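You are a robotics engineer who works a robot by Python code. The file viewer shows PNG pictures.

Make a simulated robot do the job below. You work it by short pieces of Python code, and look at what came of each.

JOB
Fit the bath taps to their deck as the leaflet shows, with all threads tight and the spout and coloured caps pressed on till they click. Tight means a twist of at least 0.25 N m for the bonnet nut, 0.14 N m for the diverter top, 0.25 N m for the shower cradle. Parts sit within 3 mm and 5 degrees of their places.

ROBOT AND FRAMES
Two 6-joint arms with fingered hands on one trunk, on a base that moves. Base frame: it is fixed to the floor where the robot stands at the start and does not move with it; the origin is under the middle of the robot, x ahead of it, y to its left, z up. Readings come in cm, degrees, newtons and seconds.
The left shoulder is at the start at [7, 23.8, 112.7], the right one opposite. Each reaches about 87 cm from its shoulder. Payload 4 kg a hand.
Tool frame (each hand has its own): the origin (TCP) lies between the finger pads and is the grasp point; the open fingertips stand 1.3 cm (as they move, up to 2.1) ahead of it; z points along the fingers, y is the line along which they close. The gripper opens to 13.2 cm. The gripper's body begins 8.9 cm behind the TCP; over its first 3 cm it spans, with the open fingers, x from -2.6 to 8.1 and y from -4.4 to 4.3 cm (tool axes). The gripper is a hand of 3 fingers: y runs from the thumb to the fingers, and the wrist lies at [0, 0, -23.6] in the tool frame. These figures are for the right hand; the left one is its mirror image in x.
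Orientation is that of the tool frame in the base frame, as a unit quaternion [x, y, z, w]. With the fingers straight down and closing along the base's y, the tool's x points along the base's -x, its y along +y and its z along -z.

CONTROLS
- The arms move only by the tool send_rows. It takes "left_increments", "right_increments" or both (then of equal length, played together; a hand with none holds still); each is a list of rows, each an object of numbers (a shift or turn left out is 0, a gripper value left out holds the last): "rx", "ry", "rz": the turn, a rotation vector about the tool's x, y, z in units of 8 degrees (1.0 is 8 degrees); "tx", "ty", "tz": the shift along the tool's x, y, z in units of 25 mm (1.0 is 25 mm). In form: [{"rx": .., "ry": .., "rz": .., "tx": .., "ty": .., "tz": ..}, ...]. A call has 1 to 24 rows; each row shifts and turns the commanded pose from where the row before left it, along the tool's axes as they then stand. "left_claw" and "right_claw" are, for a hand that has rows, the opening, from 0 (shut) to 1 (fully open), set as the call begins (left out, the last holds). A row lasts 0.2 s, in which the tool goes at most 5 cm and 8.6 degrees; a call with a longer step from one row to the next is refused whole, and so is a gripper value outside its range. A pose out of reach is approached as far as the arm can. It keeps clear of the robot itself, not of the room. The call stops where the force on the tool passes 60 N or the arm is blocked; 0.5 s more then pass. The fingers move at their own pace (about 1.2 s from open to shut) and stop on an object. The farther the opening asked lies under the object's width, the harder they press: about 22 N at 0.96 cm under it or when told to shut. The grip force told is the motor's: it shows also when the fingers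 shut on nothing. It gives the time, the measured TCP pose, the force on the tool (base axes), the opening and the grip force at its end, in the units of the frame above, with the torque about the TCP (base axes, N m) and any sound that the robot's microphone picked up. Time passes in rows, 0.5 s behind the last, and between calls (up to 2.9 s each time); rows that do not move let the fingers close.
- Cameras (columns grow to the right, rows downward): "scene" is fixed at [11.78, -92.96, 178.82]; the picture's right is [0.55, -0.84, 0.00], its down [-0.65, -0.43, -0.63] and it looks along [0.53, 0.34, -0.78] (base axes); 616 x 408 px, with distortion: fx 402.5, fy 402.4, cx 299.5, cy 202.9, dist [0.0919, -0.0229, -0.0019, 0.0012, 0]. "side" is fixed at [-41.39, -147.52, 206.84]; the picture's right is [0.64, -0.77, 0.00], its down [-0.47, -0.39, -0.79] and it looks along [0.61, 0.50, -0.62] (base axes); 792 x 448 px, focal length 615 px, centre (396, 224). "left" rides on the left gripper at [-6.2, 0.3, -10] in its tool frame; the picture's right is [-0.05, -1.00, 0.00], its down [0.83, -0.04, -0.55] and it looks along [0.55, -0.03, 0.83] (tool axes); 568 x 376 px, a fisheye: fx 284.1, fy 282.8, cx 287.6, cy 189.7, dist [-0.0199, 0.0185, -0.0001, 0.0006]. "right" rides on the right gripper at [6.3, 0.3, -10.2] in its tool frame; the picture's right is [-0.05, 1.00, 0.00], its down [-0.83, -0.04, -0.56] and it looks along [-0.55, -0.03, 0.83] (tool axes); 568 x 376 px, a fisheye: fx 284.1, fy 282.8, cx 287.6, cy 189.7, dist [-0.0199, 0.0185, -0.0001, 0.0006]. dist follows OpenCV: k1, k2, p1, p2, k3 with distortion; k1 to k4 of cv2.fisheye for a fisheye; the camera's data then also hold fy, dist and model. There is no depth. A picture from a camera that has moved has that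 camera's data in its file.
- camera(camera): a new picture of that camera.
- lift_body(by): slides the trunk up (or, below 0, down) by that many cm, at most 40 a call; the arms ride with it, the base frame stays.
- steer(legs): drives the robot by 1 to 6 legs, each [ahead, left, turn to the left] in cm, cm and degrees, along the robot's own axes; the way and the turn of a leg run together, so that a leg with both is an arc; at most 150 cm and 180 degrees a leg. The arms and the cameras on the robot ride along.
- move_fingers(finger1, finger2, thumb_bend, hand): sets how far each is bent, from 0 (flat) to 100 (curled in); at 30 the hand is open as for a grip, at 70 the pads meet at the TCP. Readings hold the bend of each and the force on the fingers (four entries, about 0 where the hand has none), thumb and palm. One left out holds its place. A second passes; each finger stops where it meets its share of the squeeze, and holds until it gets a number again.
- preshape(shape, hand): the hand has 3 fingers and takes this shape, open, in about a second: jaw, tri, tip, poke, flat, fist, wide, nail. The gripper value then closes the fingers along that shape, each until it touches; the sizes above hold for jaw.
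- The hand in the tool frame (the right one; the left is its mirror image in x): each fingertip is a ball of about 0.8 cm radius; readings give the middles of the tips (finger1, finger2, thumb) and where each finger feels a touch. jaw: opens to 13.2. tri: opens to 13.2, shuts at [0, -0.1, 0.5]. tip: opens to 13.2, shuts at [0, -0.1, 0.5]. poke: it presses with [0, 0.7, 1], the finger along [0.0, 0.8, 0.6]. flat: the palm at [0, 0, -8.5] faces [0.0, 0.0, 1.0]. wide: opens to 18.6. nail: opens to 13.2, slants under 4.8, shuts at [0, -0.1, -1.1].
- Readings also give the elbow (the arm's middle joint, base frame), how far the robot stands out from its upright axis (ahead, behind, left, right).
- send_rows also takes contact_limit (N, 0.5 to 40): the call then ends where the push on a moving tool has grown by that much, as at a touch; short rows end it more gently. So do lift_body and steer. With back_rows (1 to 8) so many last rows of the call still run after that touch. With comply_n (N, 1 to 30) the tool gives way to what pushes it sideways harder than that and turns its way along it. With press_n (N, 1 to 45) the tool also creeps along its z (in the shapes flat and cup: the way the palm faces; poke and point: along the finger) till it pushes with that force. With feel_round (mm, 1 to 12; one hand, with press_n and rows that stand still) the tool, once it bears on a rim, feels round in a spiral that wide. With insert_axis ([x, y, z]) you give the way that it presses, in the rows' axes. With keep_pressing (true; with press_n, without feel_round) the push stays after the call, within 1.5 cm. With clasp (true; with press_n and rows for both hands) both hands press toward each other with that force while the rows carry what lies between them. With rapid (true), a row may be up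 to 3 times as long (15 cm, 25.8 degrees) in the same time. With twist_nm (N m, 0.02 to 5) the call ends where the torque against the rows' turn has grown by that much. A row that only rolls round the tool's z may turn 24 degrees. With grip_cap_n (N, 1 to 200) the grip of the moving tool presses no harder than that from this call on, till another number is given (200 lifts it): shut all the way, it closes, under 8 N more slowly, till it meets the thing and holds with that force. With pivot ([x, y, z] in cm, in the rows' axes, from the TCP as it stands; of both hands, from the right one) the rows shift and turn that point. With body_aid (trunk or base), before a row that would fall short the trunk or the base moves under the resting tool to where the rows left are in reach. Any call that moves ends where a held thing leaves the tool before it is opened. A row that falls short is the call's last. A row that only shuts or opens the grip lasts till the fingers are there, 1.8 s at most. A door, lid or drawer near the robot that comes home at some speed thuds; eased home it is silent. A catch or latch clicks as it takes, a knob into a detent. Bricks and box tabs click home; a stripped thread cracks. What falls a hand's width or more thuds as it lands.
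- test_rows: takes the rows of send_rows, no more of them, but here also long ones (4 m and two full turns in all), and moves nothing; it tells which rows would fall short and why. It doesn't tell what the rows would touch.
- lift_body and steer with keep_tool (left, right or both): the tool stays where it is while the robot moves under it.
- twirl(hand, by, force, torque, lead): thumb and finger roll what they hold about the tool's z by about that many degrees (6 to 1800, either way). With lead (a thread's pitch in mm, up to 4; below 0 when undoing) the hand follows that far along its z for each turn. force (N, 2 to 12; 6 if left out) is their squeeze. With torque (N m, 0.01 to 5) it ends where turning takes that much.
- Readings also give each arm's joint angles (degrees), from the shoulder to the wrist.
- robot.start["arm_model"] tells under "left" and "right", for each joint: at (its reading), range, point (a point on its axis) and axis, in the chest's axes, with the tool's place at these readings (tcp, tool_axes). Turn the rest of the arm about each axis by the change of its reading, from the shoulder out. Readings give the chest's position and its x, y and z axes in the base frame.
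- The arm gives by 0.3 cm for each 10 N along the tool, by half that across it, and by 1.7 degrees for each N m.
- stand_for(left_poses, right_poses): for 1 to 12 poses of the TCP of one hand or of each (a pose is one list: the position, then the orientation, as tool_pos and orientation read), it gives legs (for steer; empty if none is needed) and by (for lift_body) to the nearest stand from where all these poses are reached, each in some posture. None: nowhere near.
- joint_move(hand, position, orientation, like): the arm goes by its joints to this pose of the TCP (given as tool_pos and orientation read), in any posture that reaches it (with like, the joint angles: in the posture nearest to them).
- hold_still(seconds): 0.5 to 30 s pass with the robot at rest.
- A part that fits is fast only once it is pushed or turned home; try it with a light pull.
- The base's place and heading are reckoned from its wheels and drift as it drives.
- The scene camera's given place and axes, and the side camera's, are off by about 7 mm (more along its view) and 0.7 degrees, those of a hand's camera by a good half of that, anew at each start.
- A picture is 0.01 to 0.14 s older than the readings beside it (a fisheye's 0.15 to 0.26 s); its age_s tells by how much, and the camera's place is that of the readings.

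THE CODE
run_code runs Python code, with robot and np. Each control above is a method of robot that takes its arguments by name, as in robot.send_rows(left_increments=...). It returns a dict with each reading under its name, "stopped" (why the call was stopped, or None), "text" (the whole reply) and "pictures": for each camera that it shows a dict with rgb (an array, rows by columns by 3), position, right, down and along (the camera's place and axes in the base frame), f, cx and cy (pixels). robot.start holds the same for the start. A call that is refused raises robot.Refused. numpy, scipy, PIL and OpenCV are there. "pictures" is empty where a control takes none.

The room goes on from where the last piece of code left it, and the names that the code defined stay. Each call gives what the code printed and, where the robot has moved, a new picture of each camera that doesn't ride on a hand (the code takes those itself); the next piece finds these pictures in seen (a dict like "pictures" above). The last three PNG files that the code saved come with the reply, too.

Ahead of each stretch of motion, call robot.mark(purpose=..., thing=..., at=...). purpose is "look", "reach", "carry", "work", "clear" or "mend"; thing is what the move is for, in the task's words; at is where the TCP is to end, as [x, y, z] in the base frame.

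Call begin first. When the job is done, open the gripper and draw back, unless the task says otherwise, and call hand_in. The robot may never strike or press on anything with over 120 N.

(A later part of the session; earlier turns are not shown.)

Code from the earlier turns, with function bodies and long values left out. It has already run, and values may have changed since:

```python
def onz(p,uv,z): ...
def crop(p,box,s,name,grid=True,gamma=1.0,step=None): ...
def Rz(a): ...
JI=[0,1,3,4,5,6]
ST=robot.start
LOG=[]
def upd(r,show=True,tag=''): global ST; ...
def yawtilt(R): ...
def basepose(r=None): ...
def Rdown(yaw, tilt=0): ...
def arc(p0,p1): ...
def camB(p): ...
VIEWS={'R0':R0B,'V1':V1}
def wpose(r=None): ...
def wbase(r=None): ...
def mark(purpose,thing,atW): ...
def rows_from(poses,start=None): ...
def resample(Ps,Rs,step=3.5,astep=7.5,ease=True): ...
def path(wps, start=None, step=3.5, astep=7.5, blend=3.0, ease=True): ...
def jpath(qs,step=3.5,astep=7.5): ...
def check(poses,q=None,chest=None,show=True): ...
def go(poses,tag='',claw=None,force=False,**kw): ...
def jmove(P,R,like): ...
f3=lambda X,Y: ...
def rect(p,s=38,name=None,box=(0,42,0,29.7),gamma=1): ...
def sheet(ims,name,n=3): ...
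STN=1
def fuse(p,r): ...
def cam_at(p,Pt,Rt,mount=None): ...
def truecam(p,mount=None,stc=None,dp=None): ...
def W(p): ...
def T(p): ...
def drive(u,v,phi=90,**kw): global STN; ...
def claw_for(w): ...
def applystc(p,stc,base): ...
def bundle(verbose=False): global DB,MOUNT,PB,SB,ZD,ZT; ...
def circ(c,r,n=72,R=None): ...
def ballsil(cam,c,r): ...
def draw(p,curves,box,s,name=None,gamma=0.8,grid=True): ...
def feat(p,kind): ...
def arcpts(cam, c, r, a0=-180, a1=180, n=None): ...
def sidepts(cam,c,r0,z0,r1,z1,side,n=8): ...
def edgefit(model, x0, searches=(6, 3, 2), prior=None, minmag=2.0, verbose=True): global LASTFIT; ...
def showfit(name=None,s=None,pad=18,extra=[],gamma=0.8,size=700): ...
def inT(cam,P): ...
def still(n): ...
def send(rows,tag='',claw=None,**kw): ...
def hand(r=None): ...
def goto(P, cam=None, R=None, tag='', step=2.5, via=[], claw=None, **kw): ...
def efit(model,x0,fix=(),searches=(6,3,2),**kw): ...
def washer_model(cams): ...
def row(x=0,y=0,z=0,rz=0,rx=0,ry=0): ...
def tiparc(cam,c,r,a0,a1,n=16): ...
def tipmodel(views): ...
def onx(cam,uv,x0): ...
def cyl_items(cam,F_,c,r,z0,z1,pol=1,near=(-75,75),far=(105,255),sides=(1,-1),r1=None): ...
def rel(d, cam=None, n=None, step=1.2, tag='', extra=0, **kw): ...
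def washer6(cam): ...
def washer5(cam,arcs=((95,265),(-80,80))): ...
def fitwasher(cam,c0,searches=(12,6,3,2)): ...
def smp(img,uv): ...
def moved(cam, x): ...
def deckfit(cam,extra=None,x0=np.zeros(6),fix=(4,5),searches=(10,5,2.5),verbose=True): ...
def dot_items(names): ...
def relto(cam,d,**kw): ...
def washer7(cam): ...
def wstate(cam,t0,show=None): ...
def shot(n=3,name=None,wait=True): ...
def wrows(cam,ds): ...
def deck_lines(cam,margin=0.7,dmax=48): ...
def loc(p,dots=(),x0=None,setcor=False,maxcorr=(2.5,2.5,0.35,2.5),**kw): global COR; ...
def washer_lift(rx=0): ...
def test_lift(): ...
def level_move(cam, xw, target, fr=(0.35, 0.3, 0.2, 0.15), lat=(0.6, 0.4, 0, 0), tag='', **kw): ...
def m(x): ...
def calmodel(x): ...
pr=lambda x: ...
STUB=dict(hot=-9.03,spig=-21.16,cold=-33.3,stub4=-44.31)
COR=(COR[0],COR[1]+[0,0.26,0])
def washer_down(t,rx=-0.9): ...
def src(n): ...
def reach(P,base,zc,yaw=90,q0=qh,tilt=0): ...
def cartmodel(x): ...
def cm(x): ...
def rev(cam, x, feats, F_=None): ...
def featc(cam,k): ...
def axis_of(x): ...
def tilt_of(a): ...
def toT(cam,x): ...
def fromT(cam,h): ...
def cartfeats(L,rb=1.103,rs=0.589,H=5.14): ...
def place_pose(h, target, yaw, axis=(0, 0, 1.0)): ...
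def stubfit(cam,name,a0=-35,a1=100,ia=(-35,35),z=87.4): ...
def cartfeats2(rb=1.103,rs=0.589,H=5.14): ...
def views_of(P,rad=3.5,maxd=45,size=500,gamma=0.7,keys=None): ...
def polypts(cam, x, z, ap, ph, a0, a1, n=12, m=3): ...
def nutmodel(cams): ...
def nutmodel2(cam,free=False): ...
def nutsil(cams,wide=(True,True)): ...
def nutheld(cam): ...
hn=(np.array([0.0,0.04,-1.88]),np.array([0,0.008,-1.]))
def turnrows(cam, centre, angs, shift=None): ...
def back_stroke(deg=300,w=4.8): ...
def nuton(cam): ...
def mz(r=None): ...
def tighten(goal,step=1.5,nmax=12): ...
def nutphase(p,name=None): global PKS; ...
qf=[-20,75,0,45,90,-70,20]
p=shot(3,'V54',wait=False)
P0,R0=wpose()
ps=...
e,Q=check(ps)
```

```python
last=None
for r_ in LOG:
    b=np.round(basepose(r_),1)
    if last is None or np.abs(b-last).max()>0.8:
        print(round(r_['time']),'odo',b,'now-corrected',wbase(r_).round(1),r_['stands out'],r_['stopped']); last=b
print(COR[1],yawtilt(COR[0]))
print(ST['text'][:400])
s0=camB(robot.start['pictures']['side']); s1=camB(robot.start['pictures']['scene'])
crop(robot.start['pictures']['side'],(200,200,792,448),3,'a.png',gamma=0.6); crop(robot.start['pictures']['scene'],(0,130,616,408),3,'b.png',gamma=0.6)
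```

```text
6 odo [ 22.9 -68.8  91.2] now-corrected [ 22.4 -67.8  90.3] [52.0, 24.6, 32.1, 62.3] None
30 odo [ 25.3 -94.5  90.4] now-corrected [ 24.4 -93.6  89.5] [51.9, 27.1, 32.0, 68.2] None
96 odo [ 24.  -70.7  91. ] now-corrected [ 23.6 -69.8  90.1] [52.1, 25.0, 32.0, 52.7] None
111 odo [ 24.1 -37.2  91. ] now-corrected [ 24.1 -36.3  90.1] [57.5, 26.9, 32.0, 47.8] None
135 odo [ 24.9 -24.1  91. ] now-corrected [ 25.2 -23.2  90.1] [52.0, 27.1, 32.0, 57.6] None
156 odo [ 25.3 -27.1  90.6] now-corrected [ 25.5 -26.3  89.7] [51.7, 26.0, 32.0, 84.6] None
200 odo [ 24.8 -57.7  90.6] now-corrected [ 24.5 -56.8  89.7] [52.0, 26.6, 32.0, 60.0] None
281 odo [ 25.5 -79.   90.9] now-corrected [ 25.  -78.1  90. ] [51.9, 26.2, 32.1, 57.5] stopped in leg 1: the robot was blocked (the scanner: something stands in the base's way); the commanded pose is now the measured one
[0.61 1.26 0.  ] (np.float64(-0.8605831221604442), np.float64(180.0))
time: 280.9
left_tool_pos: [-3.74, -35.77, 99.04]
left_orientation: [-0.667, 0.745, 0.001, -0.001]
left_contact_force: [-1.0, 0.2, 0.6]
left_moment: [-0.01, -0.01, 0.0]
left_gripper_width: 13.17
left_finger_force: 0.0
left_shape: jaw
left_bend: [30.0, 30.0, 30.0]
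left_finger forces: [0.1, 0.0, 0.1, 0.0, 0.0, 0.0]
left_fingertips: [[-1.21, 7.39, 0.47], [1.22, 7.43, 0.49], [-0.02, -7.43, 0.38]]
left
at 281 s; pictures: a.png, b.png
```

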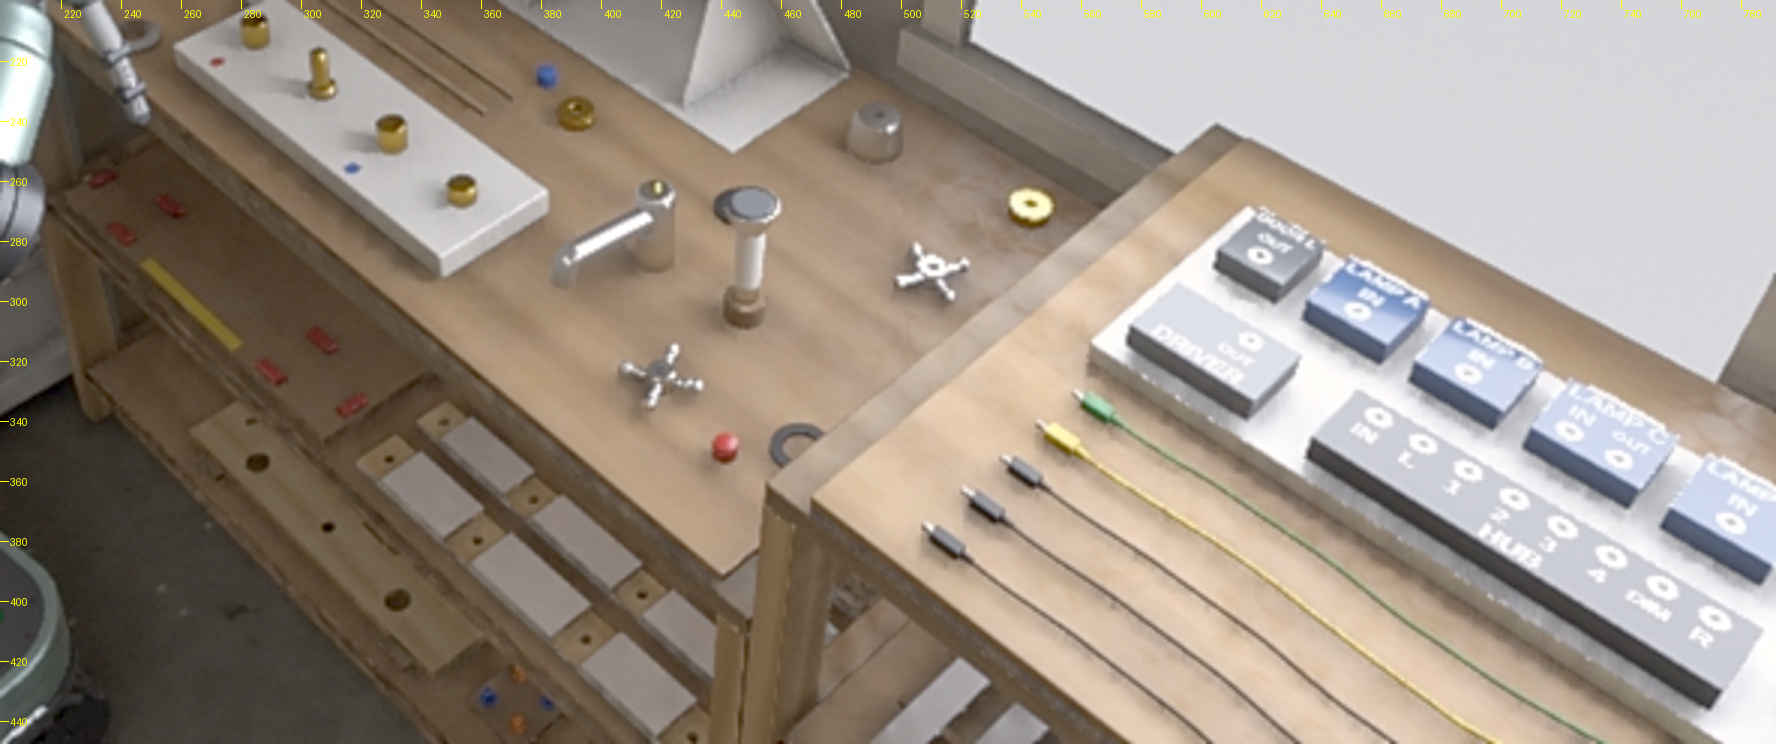

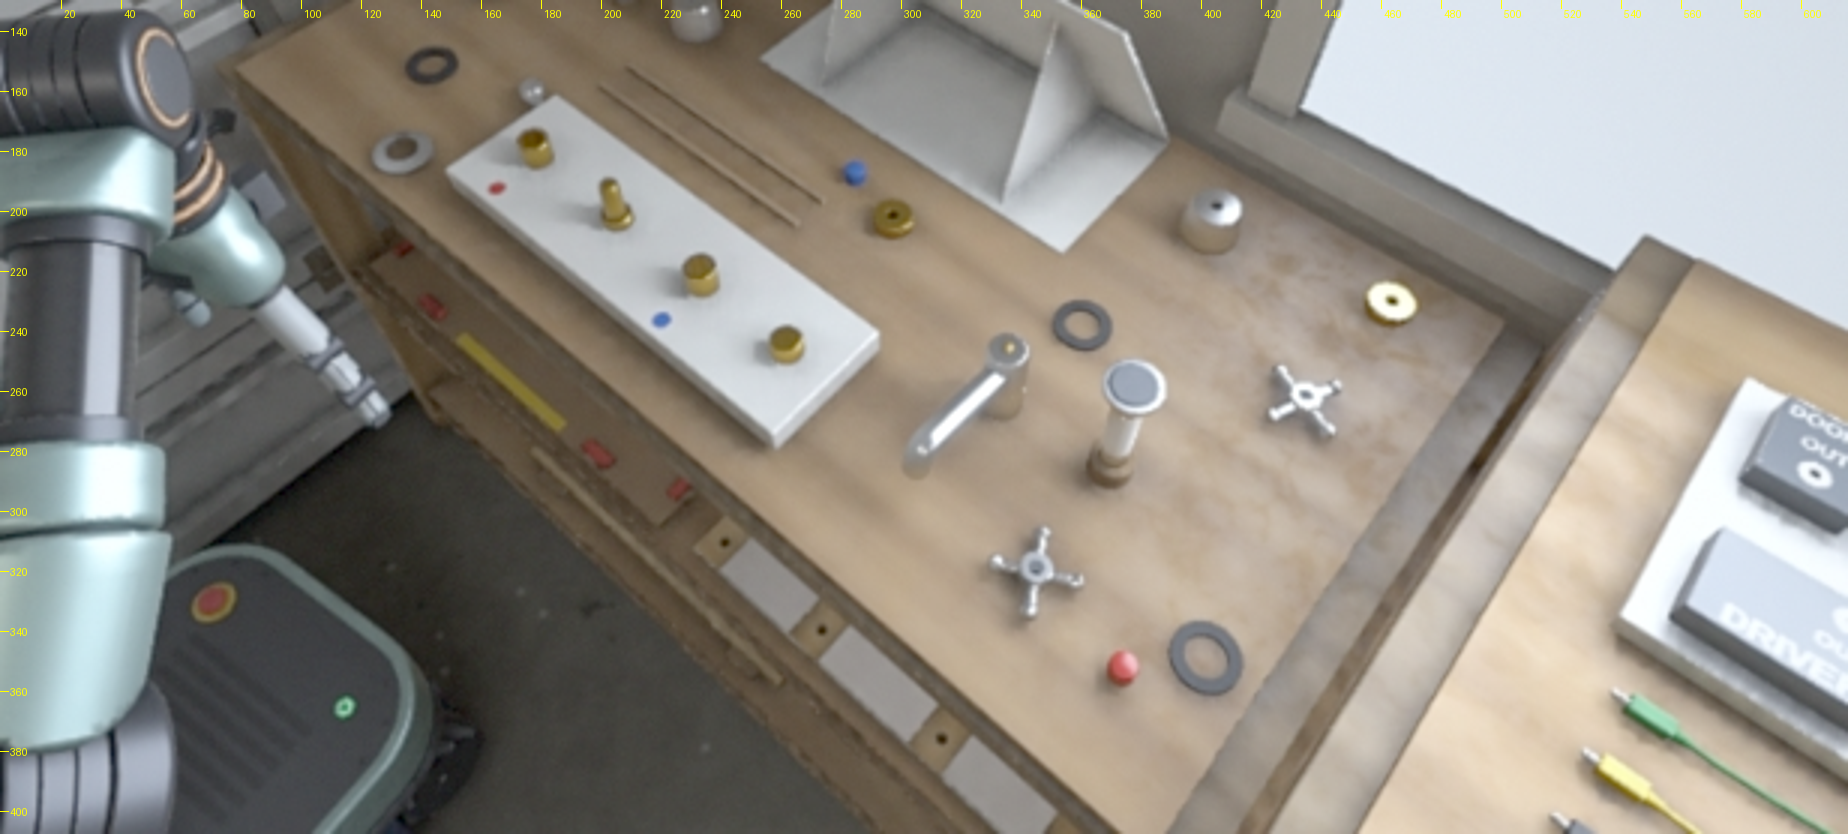

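```python
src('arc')
for zc in (130,131.5,133):
    print(zc,[ (round(float(e),1),q[JI].round().astype(int).tolist()) for e,q in (reach([103.9,-82.5,z],[23.0,-95,86],zc,yaw=180,q0=qf) for z in (81.3,84.3))])
b0=wbase(); b1=[23.3,-81,87]; b2=[23.0,-95,86]
r=upd(robot.steer(legs=[arc(b0,b1),arc(b1,b2)]),tag='drive'); STN+=1
```

```text
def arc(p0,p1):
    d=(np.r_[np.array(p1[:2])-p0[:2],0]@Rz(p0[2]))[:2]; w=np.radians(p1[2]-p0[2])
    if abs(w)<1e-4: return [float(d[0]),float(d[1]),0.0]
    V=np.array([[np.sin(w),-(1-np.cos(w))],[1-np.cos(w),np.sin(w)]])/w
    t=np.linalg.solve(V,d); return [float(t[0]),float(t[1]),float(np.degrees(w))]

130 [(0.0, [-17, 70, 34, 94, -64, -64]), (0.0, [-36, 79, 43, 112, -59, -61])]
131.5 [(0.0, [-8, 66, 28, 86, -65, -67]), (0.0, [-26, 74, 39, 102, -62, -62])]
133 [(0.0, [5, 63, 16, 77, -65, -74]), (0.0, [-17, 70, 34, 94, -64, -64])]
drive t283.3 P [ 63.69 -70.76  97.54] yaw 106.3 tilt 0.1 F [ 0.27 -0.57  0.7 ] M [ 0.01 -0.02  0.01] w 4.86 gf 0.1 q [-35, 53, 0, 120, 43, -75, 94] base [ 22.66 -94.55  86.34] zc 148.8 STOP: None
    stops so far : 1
at 283 s; pictures: scene, side
```

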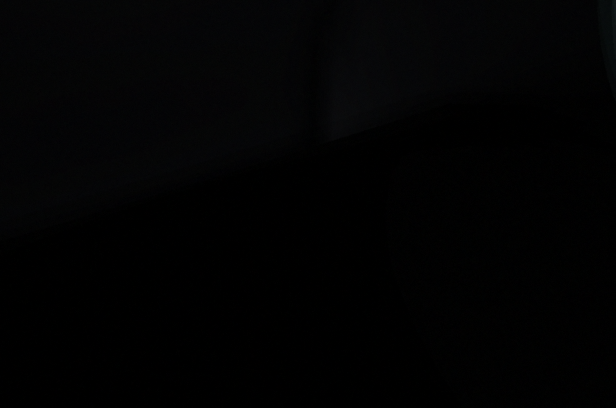

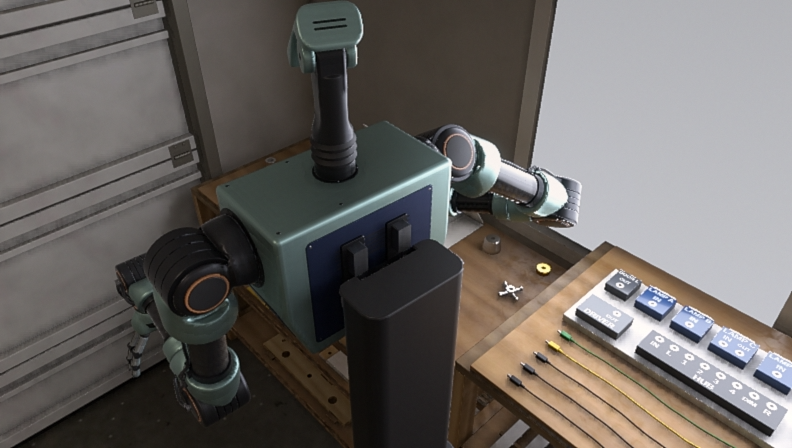

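```python
b=wbase()
for zc in (130,131,132):
    print(zc,[ (round(float(e),1),q[JI].round().astype(int).tolist()) for e,q in (reach([103.9,-82.5,z],b,zc,yaw=180,q0=qf) for z in (81.3,84.3))])
ps=path([([72,-67,99],125,0),([86,-68.5,99.5],150,0),([97,-76,100.5],170,0),([103.5,-82.2,101.0],180,0)],step=3.5,blend=4); e,Q=check(ps)
print([(p_[0].round(0).tolist(),int(q[0]),int(q[1]),int(q[3])) for p_,q in zip(ps,Q)])
print(robot.test_rows(right_increments=rows_from(ps))['text'][:600])
```

```text
130 [(0.0, [-16, 69, 32, 94, -64, -66]), (0.0, [-36, 78, 41, 113, -59, -63])]
131 [(0.0, [-10, 67, 27, 88, -65, -68]), (0.0, [-28, 75, 38, 105, -62, -63])]
132 [(0.0, [-2, 65, 20, 82, -66, -72]), (0.0, [-22, 72, 35, 99, -63, -64])]
check n 14 err 0.44 qmin [-56.  57.  40.  46. -73. -61.] qmax [-28.  93. 117. 125. -39.  90.] qend [-28.  74.  40. 103. -61. -61.] elbow zmin 133
[([65.0, -70.0, 98.0], -34, 56, 117), ([68.0, -69.0, 98.0], -33, 62, 113), ([72.0, -68.0, 99.0], -32, 67, 108), ([75.0, -67.0, 99.0], -34, 72, 103), ([79.0, -68.0, 99.0], -37, 78, 97), ([82.0, -68.0, 99.0], -39, 81, 92), ([85.0, -69.0, 100.0], -41, 83, 86), ([89.0, -70.0, 100.0], -49, 90, 80), ([91.0, -72.0, 100.0], -55, 92, 74), ([94.0, -74.0, 100.0], -51, 88, 68), ([97.0, -76.0, 100.0], -56, 90, 62), ([100.0, -79.0, 101.0], -44, 81, 55), ([102.0, -81.0, 101.0], -34, 76, 46), ([104.0, -82.0, 101.0], -27, 73, 39)]
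right hand would fall short: row 8, 9, 10, 11, 12, 13, 14 (row 8: the arm can't take that pose from this posture; short by 1.2 cm and 2.0 degrees; another posture of the arm reaches the last pose; with body_aid the robot looks for a place from which the rows are in reach)
right fingertips at the last pose, as now bent (base frame): [[92.0, -91.1, 102.2], [94.4, -91.4, 102.2], [92.5, -97.7, 102.3]]
at 283 s; pictures: scene, side
```

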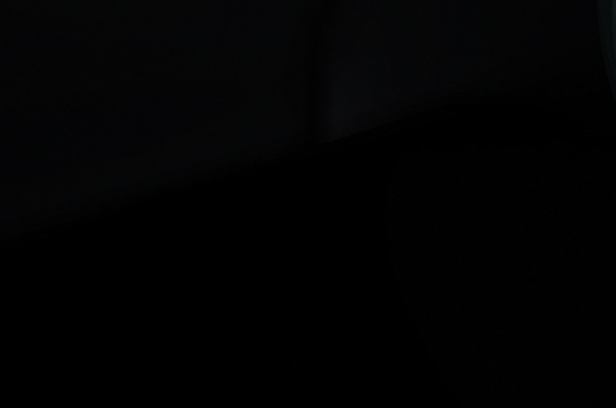

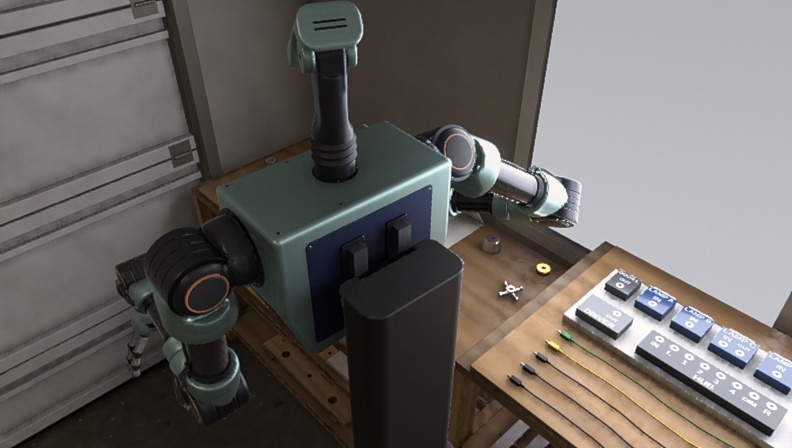

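```python
ps=path([([72,-66.5,98.7],125,0),([85,-67.5,96],150,0),([96,-74,98],170,0),([103.5,-82.2,102.5],180,0)],step=3.5,blend=4); e,Q=check(ps)
print([(p_[0].round(0).tolist(),int(q[0]),int(q[1]),int(q[3])) for p_,q in zip(ps,Q)])
tr=robot.test_rows(right_increments=rows_from(ps))['text']; print(tr[:300])
if 'fall short' not in tr.split('\n')[0] or 'no row' in tr:
    r=go(ps,'out')
    p=shot(5,'V55'); cam=W(p); crop(p,(0,0,568,376),2.5,'a.png',gamma=0.8)
```

```text
check n 15 err 0.01 qmin [-40.  56.  44.  46. -74. -61.] qmax [-25.  79. 117. 114. -54.  90.] qend [-38.  79.  44. 114. -57. -61.] elbow zmin 132
[([65.0, -70.0, 98.0], -33, 55, 117), ([68.0, -68.0, 98.0], -31, 60, 112), ([71.0, -67.0, 98.0], -30, 63, 107), ([75.0, -67.0, 98.0], -29, 65, 101), ([78.0, -67.0, 97.0], -28, 66, 95), ([81.0, -67.0, 97.0], -26, 65, 88), ([84.0, -68.0, 96.0], -24, 65, 82), ([88.0, -69.0, 96.0], -25, 67, 76), ([90.0, -71.0, 97.0], -27, 70, 71), ([93.0, -72.0, 98.0], -28, 71, 66), ([96.0, -74.0, 98.0], -29, 73, 61), ([98.0, -76.0, 99.0], -33, 75, 56), ([100.0, -79.0, 101.0], -38, 78, 52), ([102.0, -81.0, 102.0], -39, 79, 47), ([104.0, -82.0, 102.0], -38, 78, 43)]
every row is in reach
right fingertips at the last pose, as now bent (base frame): [[92.0, -91.1, 103.7], [94.4, -91.4, 103.7], [92.5, -97.7, 103.8]]
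out t287.2 P [103.41 -82.14 102.51] yaw -179.7 tilt 0.2 F [ 0.01 -0.1   0.6 ] M [0.   0.05 0.  ] w 4.86 gf 0.2 q [-45, 82, 0, 46, 121, -54, -62] base [ 22.67 -94.53  86.34] zc 148.7 STOP: None
    right joints allow a turn about the tool's z of : [230.0, -110.0]
    stops so far : 1
at 288 s; pictures: scene, side, a.png
```

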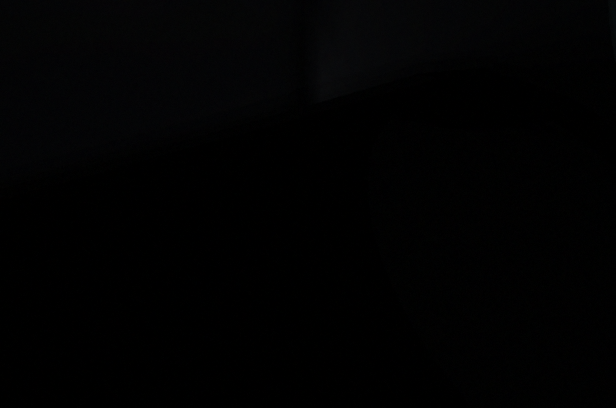

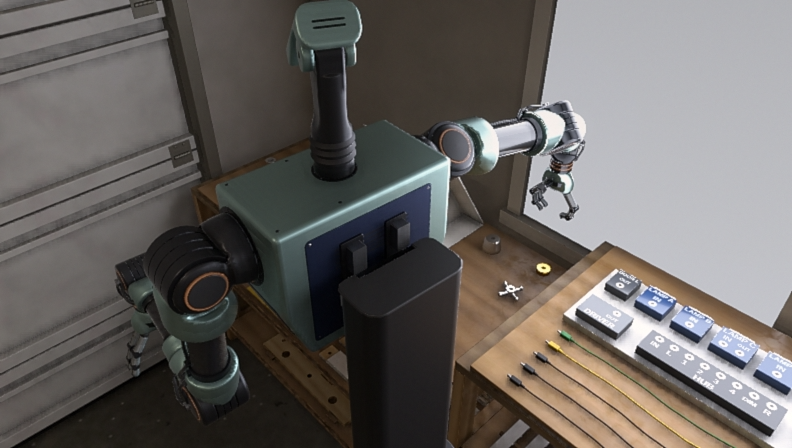

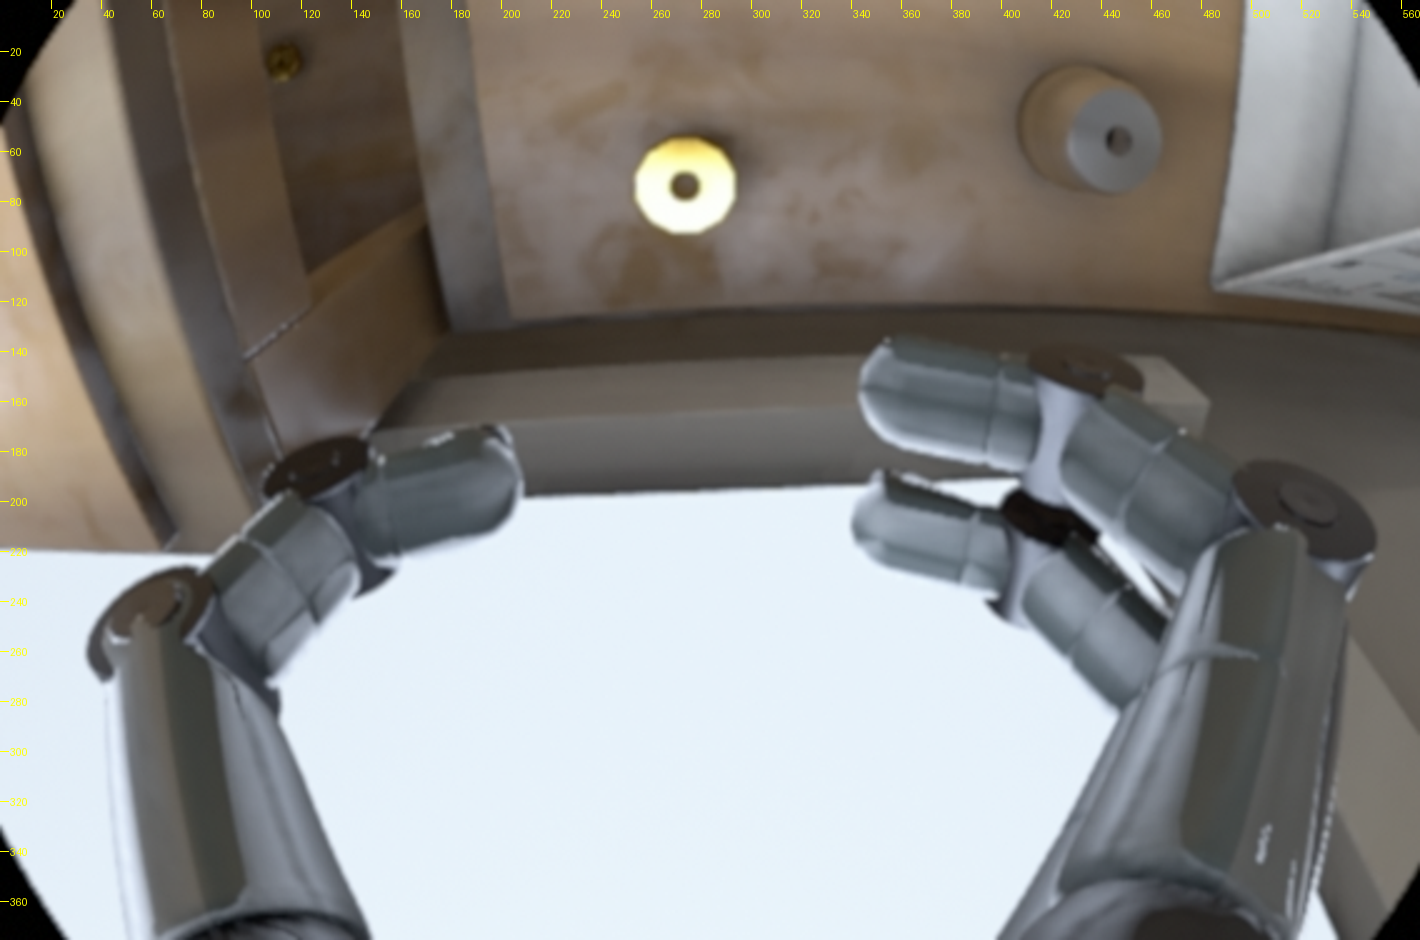

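```python
print(onz(cam,(273.5,73.5),83.0),onz(cam,(447,55.5),85.6),onz(cam,(290,124),81.3))
r=upd(robot.lift_body(by=-17.4),tag='trunk')
p=shot(5,'V56'); cam=W(p); PKS={}
c0=onz(W(VIEWS['V55']),(273.5,73.5),83.0)
x=efit(nutsil([cam],(True,)),[c0[0],c0[1],83.0,0,0,0,2.01,1.63,0.63],fix=[2,3,4,5,6,7,8],searches=(14,8,4))
x=efit(nutsil([cam],(True,)),x,fix=[3,4,6,7],searches=(4,3,2)); print(inT(cam,x[:3])); showfit('a.png',size=900,pad=60)
```

```text
[103.   -83.12  83.  ] [100.14 -65.58  85.6 ] [109.36 -81.71  81.3 ]
trunk t290.4 P [103.44 -82.21  85.21] yaw -179.9 tilt 0.1 F [ 0.11 -0.09  0.4 ] M [-0.01  0.02 -0.02] w 4.86 gf 0.0 q [-46, 82, 0, 46, 122, -54, -62] base [ 22.67 -94.53  86.34] zc 131.3 STOP: None
    stops so far : 1
fit [103.156, -83.11, 83.0, 0.0, 0.0, 0.0, 2.01, 1.63, 0.63] n 50 / 55 med|r| 0.19
fit [103.131, -83.104, 83.074, 0.0, 0.0, -3.188, 2.01, 1.63, 0.641] n 53 / 55 med|r| 0.07
[ 0.37 -0.9   2.07]
at 291 s; pictures: scene, side, a.png
```

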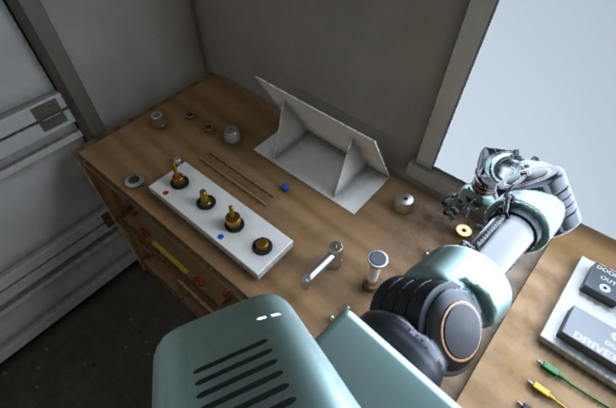

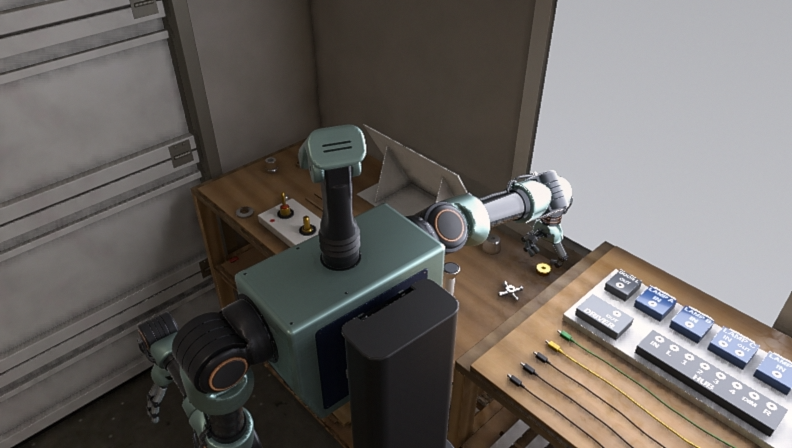

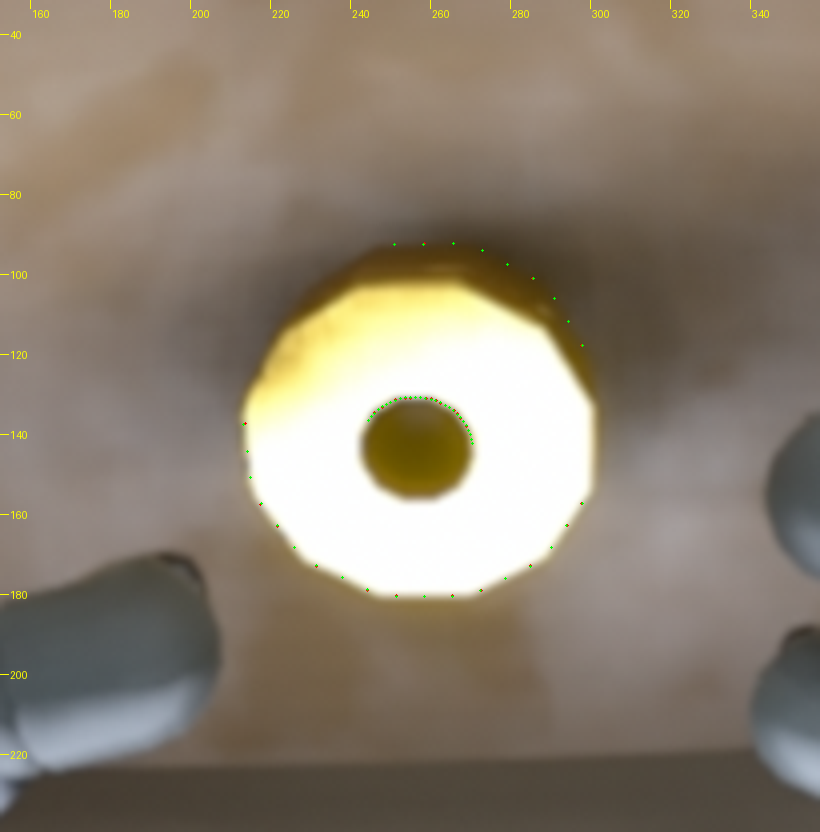

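```python
Rn=Rdown(180+x[5]); Pn=np.array([x[0],x[1],x[2]-1.8])-Rn@[0,0.05,0]
ps=[(cam['Pt']+(Pn-cam['Pt'])*[a,a,b],Rn) for a,b in ((0.55,0.15),(1,0.38),(1,0.7),(1,0.9),(1,1))]; check(ps)
r=send(rows_from(ps,(cam['Pt'],cam['Rt'])),'down',contact_limit=4); hand()
p=shot(4,'V57'); cam2=W(p); PKS={}
xn=efit(nutsil([cam2],(True,)),x,fix=[3,4,6,7],searches=(6,4,3,2)); t=inT(cam2,xn[:3]); print(t); showfit('a.png',size=800,pad=45)
if abs(t[0])<0.25 and abs(t[1]-0.05)<0.25 and -2.1<t[2]<-1.55:
    r=send(still(1),'pinch',claw=0); hand()
```

```text
check n 5 err 0.01 qmin [-41.  70.  37.  98. -61. -60.] qmax [-23.  79.  44. 116. -56. -58.] qend [-23.  70.  37.  98. -61. -60.] elbow zmin 120
down t293.2 P [103.1  -83.17  81.18] yaw 176.9 tilt 0.0 F [-0.37  0.56  0.1 ] M [0.04 0.02 0.  ] w 4.86 gf 0.1 q [-26, 71, 0, 39, 101, -59, -59] base [ 22.67 -94.53  86.34] zc 131.3 STOP: None
    right joints allow a turn about the tool's z of : [230.0, -110.0]
    stops so far : 1
   tips [[1.23, 3.1, -1.06], [-1.19, 3.2, -1.1], [0.02, -3.34, -1.17]] bend [59.0, 59.0, 42.0] ff [0.0, 0.0, 0.0, 0.0, 0.1, 0.0]
fit [103.148, -83.069, 83.076, 0.0, 0.0, -2.573, 2.01, 1.63, 0.644] n 58 / 58 med|r| 0.11
[ 0.01  0.12 -1.88]
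pinch t295.0 P [103.1  -83.19  81.18] yaw 176.9 tilt 0.0 F [ 0.05 -0.4   0.6 ] M [ 0.02 -0.01  0.03] w 3.43 gf 15.8 q [-26, 71, 0, 39, 101, -59, -59] base [ 22.67 -94.53  86.34] zc 131.3 STOP: None
    left_mean force : [-0.16, 0.14, 0.06]
    right_mean force : [0.22, -0.05, 0.1]
    right_touch : [[0.79, 1.88, -0.67], [-0.8, 1.98, -0.69], [-0.05, -2.01, -1.24]]
    right joints allow a turn about the tool's z of : [230.0, -110.0]
    stops so far : 1
   tips [[1.19, 2.38, -1.08], [-1.2, 2.45, -1.07], [-0.01, -2.66, -1.26]] bend [65.0, 65.0, 47.0] ff [5.8, 6.8, 0.1, 0.0, 12.8, 0.0]
at 295 s; pictures: scene, side, a.png
```

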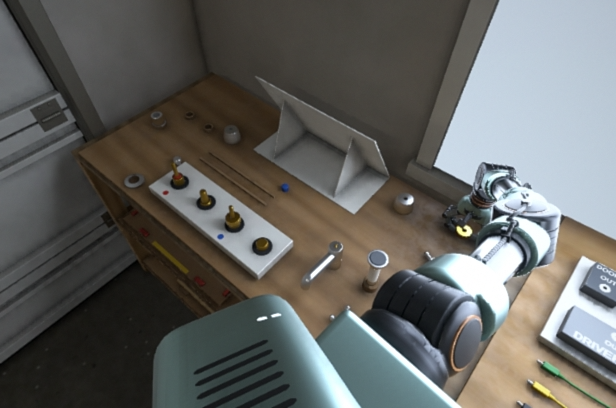

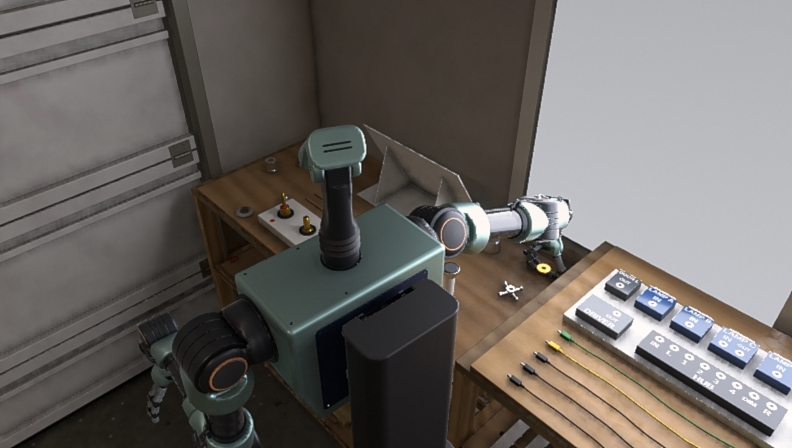

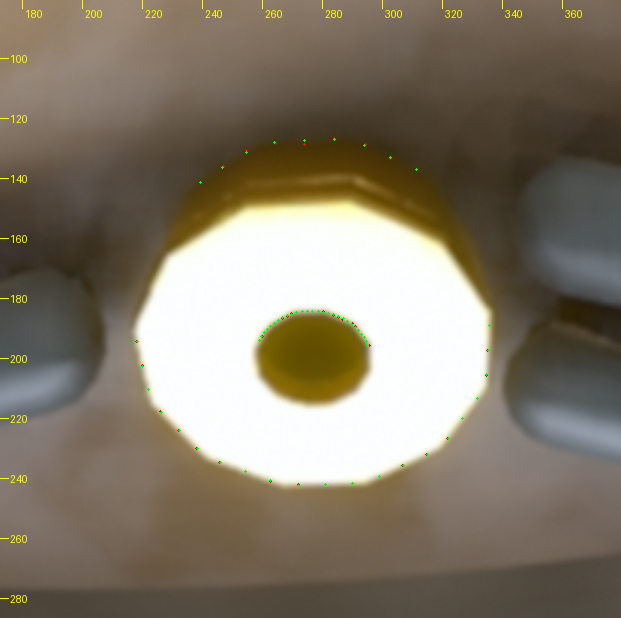

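```python
mark('carry','bonnet nut',[61.83,-9.03,87.3])
r=upd(robot.lift_body(by=17.5),tag='trunk'); hand()
def pre_drive(P,yaw,b1):
    # where the hand must be now so that it is at P, yaw once the base stands at b1
    b0=wbase(); d=b0[2]-b1[2]; Q=Rz(d)@(np.array(P,float)-[b1[0],b1[1],0])+[b0[0],b0[1],0]; return Q,yaw+d
B1=[24.5,-35.5,90]
Pc,yc=pre_drive([61.83,-9.03,96.0],345,B1); print(Pc,yc)
ps=path([([96,-74,98],205,0),([85,-67.5,97],250,0),([73,-66,99],295,0),(Pc,yc,0)],step=3.0,astep=8.3,blend=4); e,Q=check(ps)
tr=robot.test_rows(right_increments=rows_from(ps)[:24])['text']; print(tr[:200])
assert 'every row' in tr and float(ST['right_gripper_width'])>3
r=go(ps,'in'); hand()
r=drive(*B1)
p=shot(5,'V58'); crop(p,(0,0,568,376),2.5,'a.png',gamma=0.8)
cam=loc(p,(),searches=(14,8,4,3,2)) if False else loc(p,()); showfit('b.png',size=1200)
```

```text
trunk t297.7 P [103.15 -83.16  98.7 ] yaw 176.9 tilt 0.0 F [ 0.68 -0.62 -1.1 ] M [ 0.02 -0.05  0.  ] w 3.27 gf 21.9 q [-26, 71, 0, 39, 101, -59, -59] base [ 22.67 -94.53  86.34] zc 148.8 STOP: None
    right_touch : [[0.7, 1.87, -0.67], [-0.78, 2.0, -0.51], [0.02, -2.01, -0.97]]
    stops so far : 1
   tips [[1.19, 2.38, -1.08], [-1.2, 2.45, -1.07], [-0.02, -2.58, -1.25]] bend [65.0, 65.0, 47.0] ff [9.4, 10.2, 0.0, 0.0, 18.7, 0.0]
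[ 61.61 -70.5   96.  ] 341.33941687783954
check n 22 err 0.01 qmin [ -31.   42.   42.   35.  -81. -146.] qmax [-27.  73. 118.  99. -56. -60.] qend [ -31.   42.  118.   35.  -81. -146.] elbow zmin 127
every row is in reach
right fingertips at the last pose, as now bent (base frame): [[52.6, -80.8, 97.2], [50.4, -79.8, 97.2], [53.6, -75.7, 97.3]]
in t302.6 P [ 61.34 -70.36  96.2 ] yaw -18.6 tilt 0.2 F [ 0.1   0.01 -1.1 ] M [ 0.01 -0.02 -0.02] w 3.22 gf 22.0 q [-32, 42, 0, 119, 35, -82, -146] base [ 22.67 -94.53  86.34] zc 148.9 STOP: None
    right_touch : [[0.68, 1.87, -0.62], [-0.78, 2.02, -0.66], [-0.01, -2.01, -1.0]]
    right joints allow a turn about the tool's z of : [310.0, -20.0]
    stops so far : 1
   tips [[1.19, 2.29, -1.1], [-1.26, 2.41, -1.13], [-0.02, -2.58, -1.25]] bend [66.0, 65.0, 47.0] ff [9.8, 11.3, 0.1, 0.0, 18.6, 0.1]
drive t306.7 P [62.02 -8.48 96.11] yaw -15.3 tilt 0.2 F [ 0.69  0.09 -1.6 ] M [-0.01  0.01 -0.01] w 3.22 gf 21.9 q [-32, 42, 0, 119, 35, -82, -146] base [ 25.05 -35.03  89.64] zc 148.8 STOP: None
    right_touch : [[0.69, 1.91, -0.61], [-0.65, 2.02, -0.62], [-0.01, -1.93, -1.05]]
    stops so far : 1
fit [-0.254, 0.462, 0.186, 0.151, 0.0, 0.0] n 86 / 86 med|r| 0.01
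   TCP true [61.87 -8.01 96.29] corr [-0.25  0.46  0.19  0.15]
at 307 s; pictures: scene, side, a.png, b.png
```

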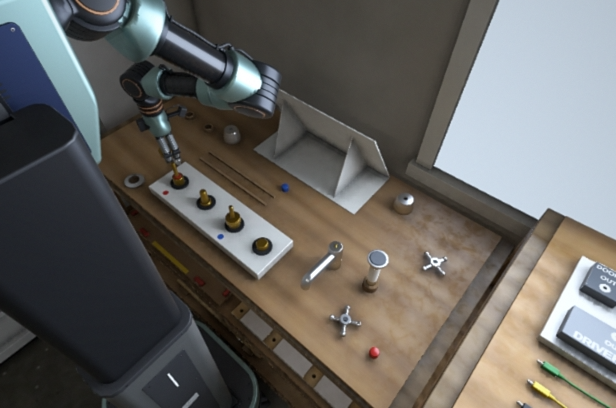

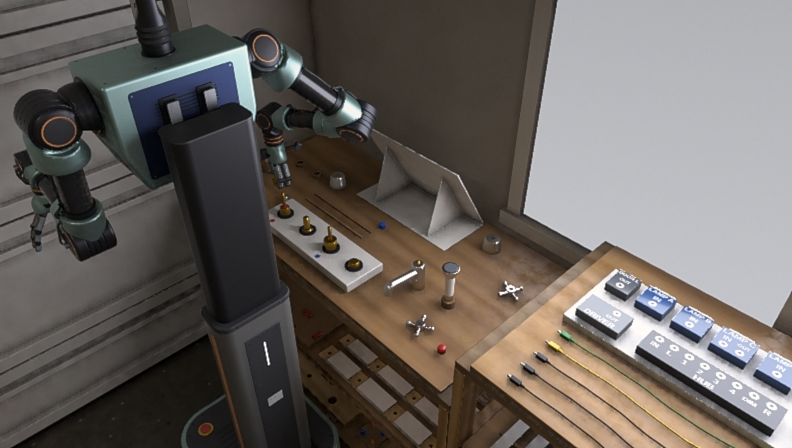

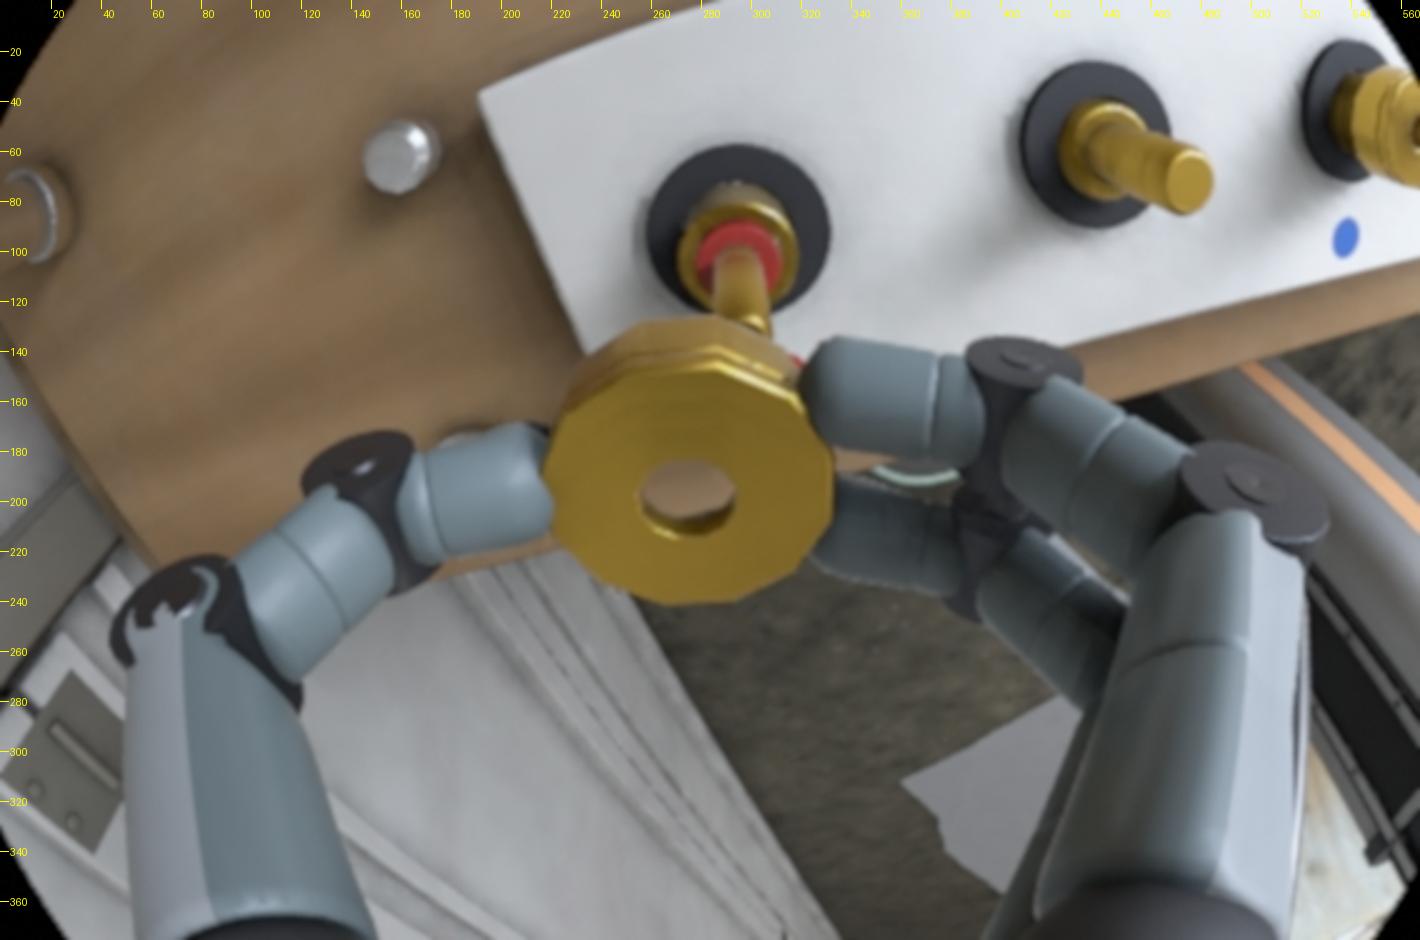

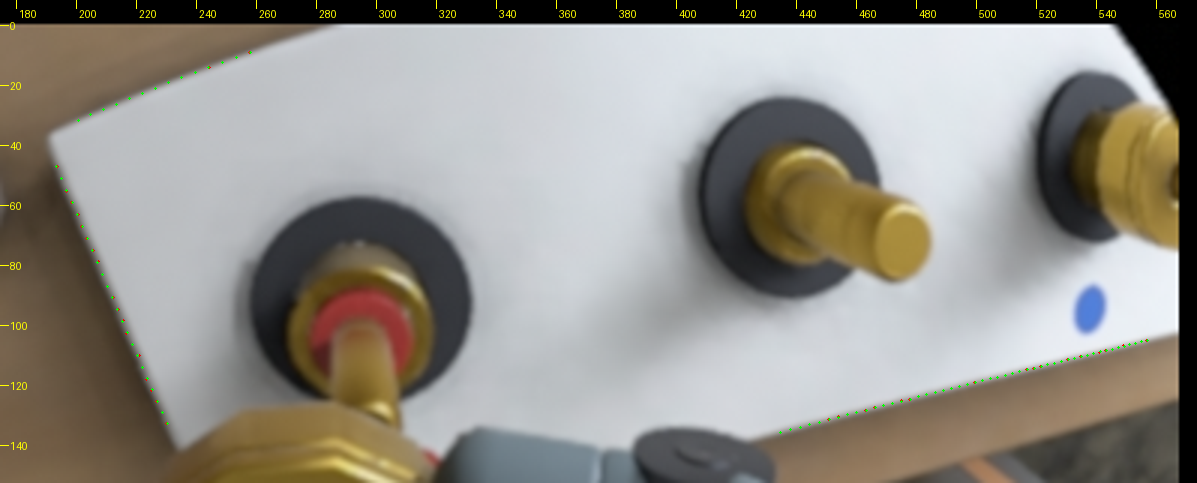

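```python
cam=loc(p,(),setcor=True)
def stubring(cam,name,arcs=((-150,150),),z=87.4):
    return efit(lambda s:rev(cam,s,[('a',0,1.61,a0,a1) for a0,a1 in arcs]),[61.83,STUB[name],z,0,0],fix=[2,3,4],searches=(4,3,2))
s=stubring(cam,'hot',((-140,140),))
PKS={}
xn=efit(nutheld(cam),np.r_[fromT(cam,hn),yawtilt(cam['Rt'])[0],2.01,1.63,0.66,0.44],fix=[6,7,8,9],searches=(4,3,2)); print(toT(cam,xn))
hn2=(np.array([0.03,0.05,-1.88]),np.array([0,0.008,-1.]))
r=level_move(cam,fromT(cam,hn2),[s[0],s[1],93.0+1.65+0.7],fr=(0.3,0.35,0.25,0.1),lat=(0.5,0.4,0.1,0),tag='align')
p=shot(4,'V59'); cam=loc(p,()); s=stubring(cam,'hot',((-100,100),)); nc=fromT(cam,hn2); e=nc[:3]-s[:3]; print('nut - stub',e); showfit('a.png',size=700,pad=30)
if np.linalg.norm(e[:2])<0.35:
    dz=[0.4,0.5,0.5,0.35,0.3,0.3,0.4]+[0.5]*6+[0.4,0.3,0.3,0.25,0.25,0.25]
    ds=[[-e[0]*(i==0),-e[1]*(i==0),-d] for i,d in enumerate(dz)]
    r=send(wrows(cam,ds),'down',contact_limit=4); hand()
    p=shot(4,'V60',wait=False); crop(p,(170,60,380,376),3,'b.png',gamma=0.8)
```

```text
fit [-0.254, 0.462, 0.186, 0.151, 0.0, 0.0] n 86 / 86 med|r| 0.01
   TCP true [61.87 -8.01 96.29] corr [-0.25  0.46  0.19  0.15]
fit [61.749, -9.036, 87.4, 0.0, 0.0] n 54 / 56 med|r| 0.38
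fit [61.882, -8.052, 98.162, 0.228, -1.103, -13.285, 2.01, 1.63, 0.66, 0.44] n 41 / 45 med|r| 0.25
(array([ 0.02,  0.04, -1.87]), array([-0.02,  0.01, -1.  ]))
align t308.9 P [61.75 -8.76 93.44] yaw -15.2 tilt 0.2 F [-0.06  0.5  -0.2 ] M [-0.02  0.03  0.01] w 3.22 gf 22.3 q [-32, 37, 0, 115, 31, -79, -150] base [ 24.87 -34.66  89.79] zc 148.8 STOP: None
    right_touch : [[0.72, 1.91, -0.54], [-0.76, 1.98, -0.63], [0.0, -2.05, -0.96]]
    right joints allow a turn about the tool's z of : [320.0, -20.0]
    stops so far : 1
fit [-0.068, 0.059, 0.012, -0.096, 0.0, 0.0] n 86 / 86 med|r| 0.06
   TCP true [61.72 -8.83 93.39] corr [-0.07  0.06  0.01 -0.1 ]
fit [61.71, -8.951, 87.4, 0.0, 0.0] n 38 / 40 med|r| 0.42
nut - stub [0.03 0.07 7.87]
down t313.1 P [61.69 -9.23 87.11] yaw -15.1 tilt 0.3 F [ 1.16 -1.16  0.2 ] M [-0.04  0.   -0.01] w 3.22 gf 21.8 q [-28, 27, 0, 103, 25, -74, -159] base [ 24.87 -34.66  89.79] zc 148.8 STOP: stopped in row 16 (right hand): the force on the tool changed by as much as was asked; the commanded pose now lies on the row's line, as far along as the tool got
    right_touch : [[0.75, 1.8, -0.5], [-0.69, 1.94, -0.59], [-0.01, -2.15, -1.12]]
    right joints allow a turn about the tool's z of : [330.0, -10.0]
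    stops so far : 1
    stopped in row 16 (right hand) : the force on the tool changed by as much as was asked; the commanded pose now lies on the row's line, as far along as the tool got
   tips [[1.19, 2.29, -1.1], [-1.26, 2.41, -1.13], [-0.04, -2.68, -1.22]] bend [66.0, 65.0, 47.0] ff [11.4, 12.7, 0.0, 0.0, 20.4, 0.1]
at 313 s; pictures: scene, side, a.png, b.png
```

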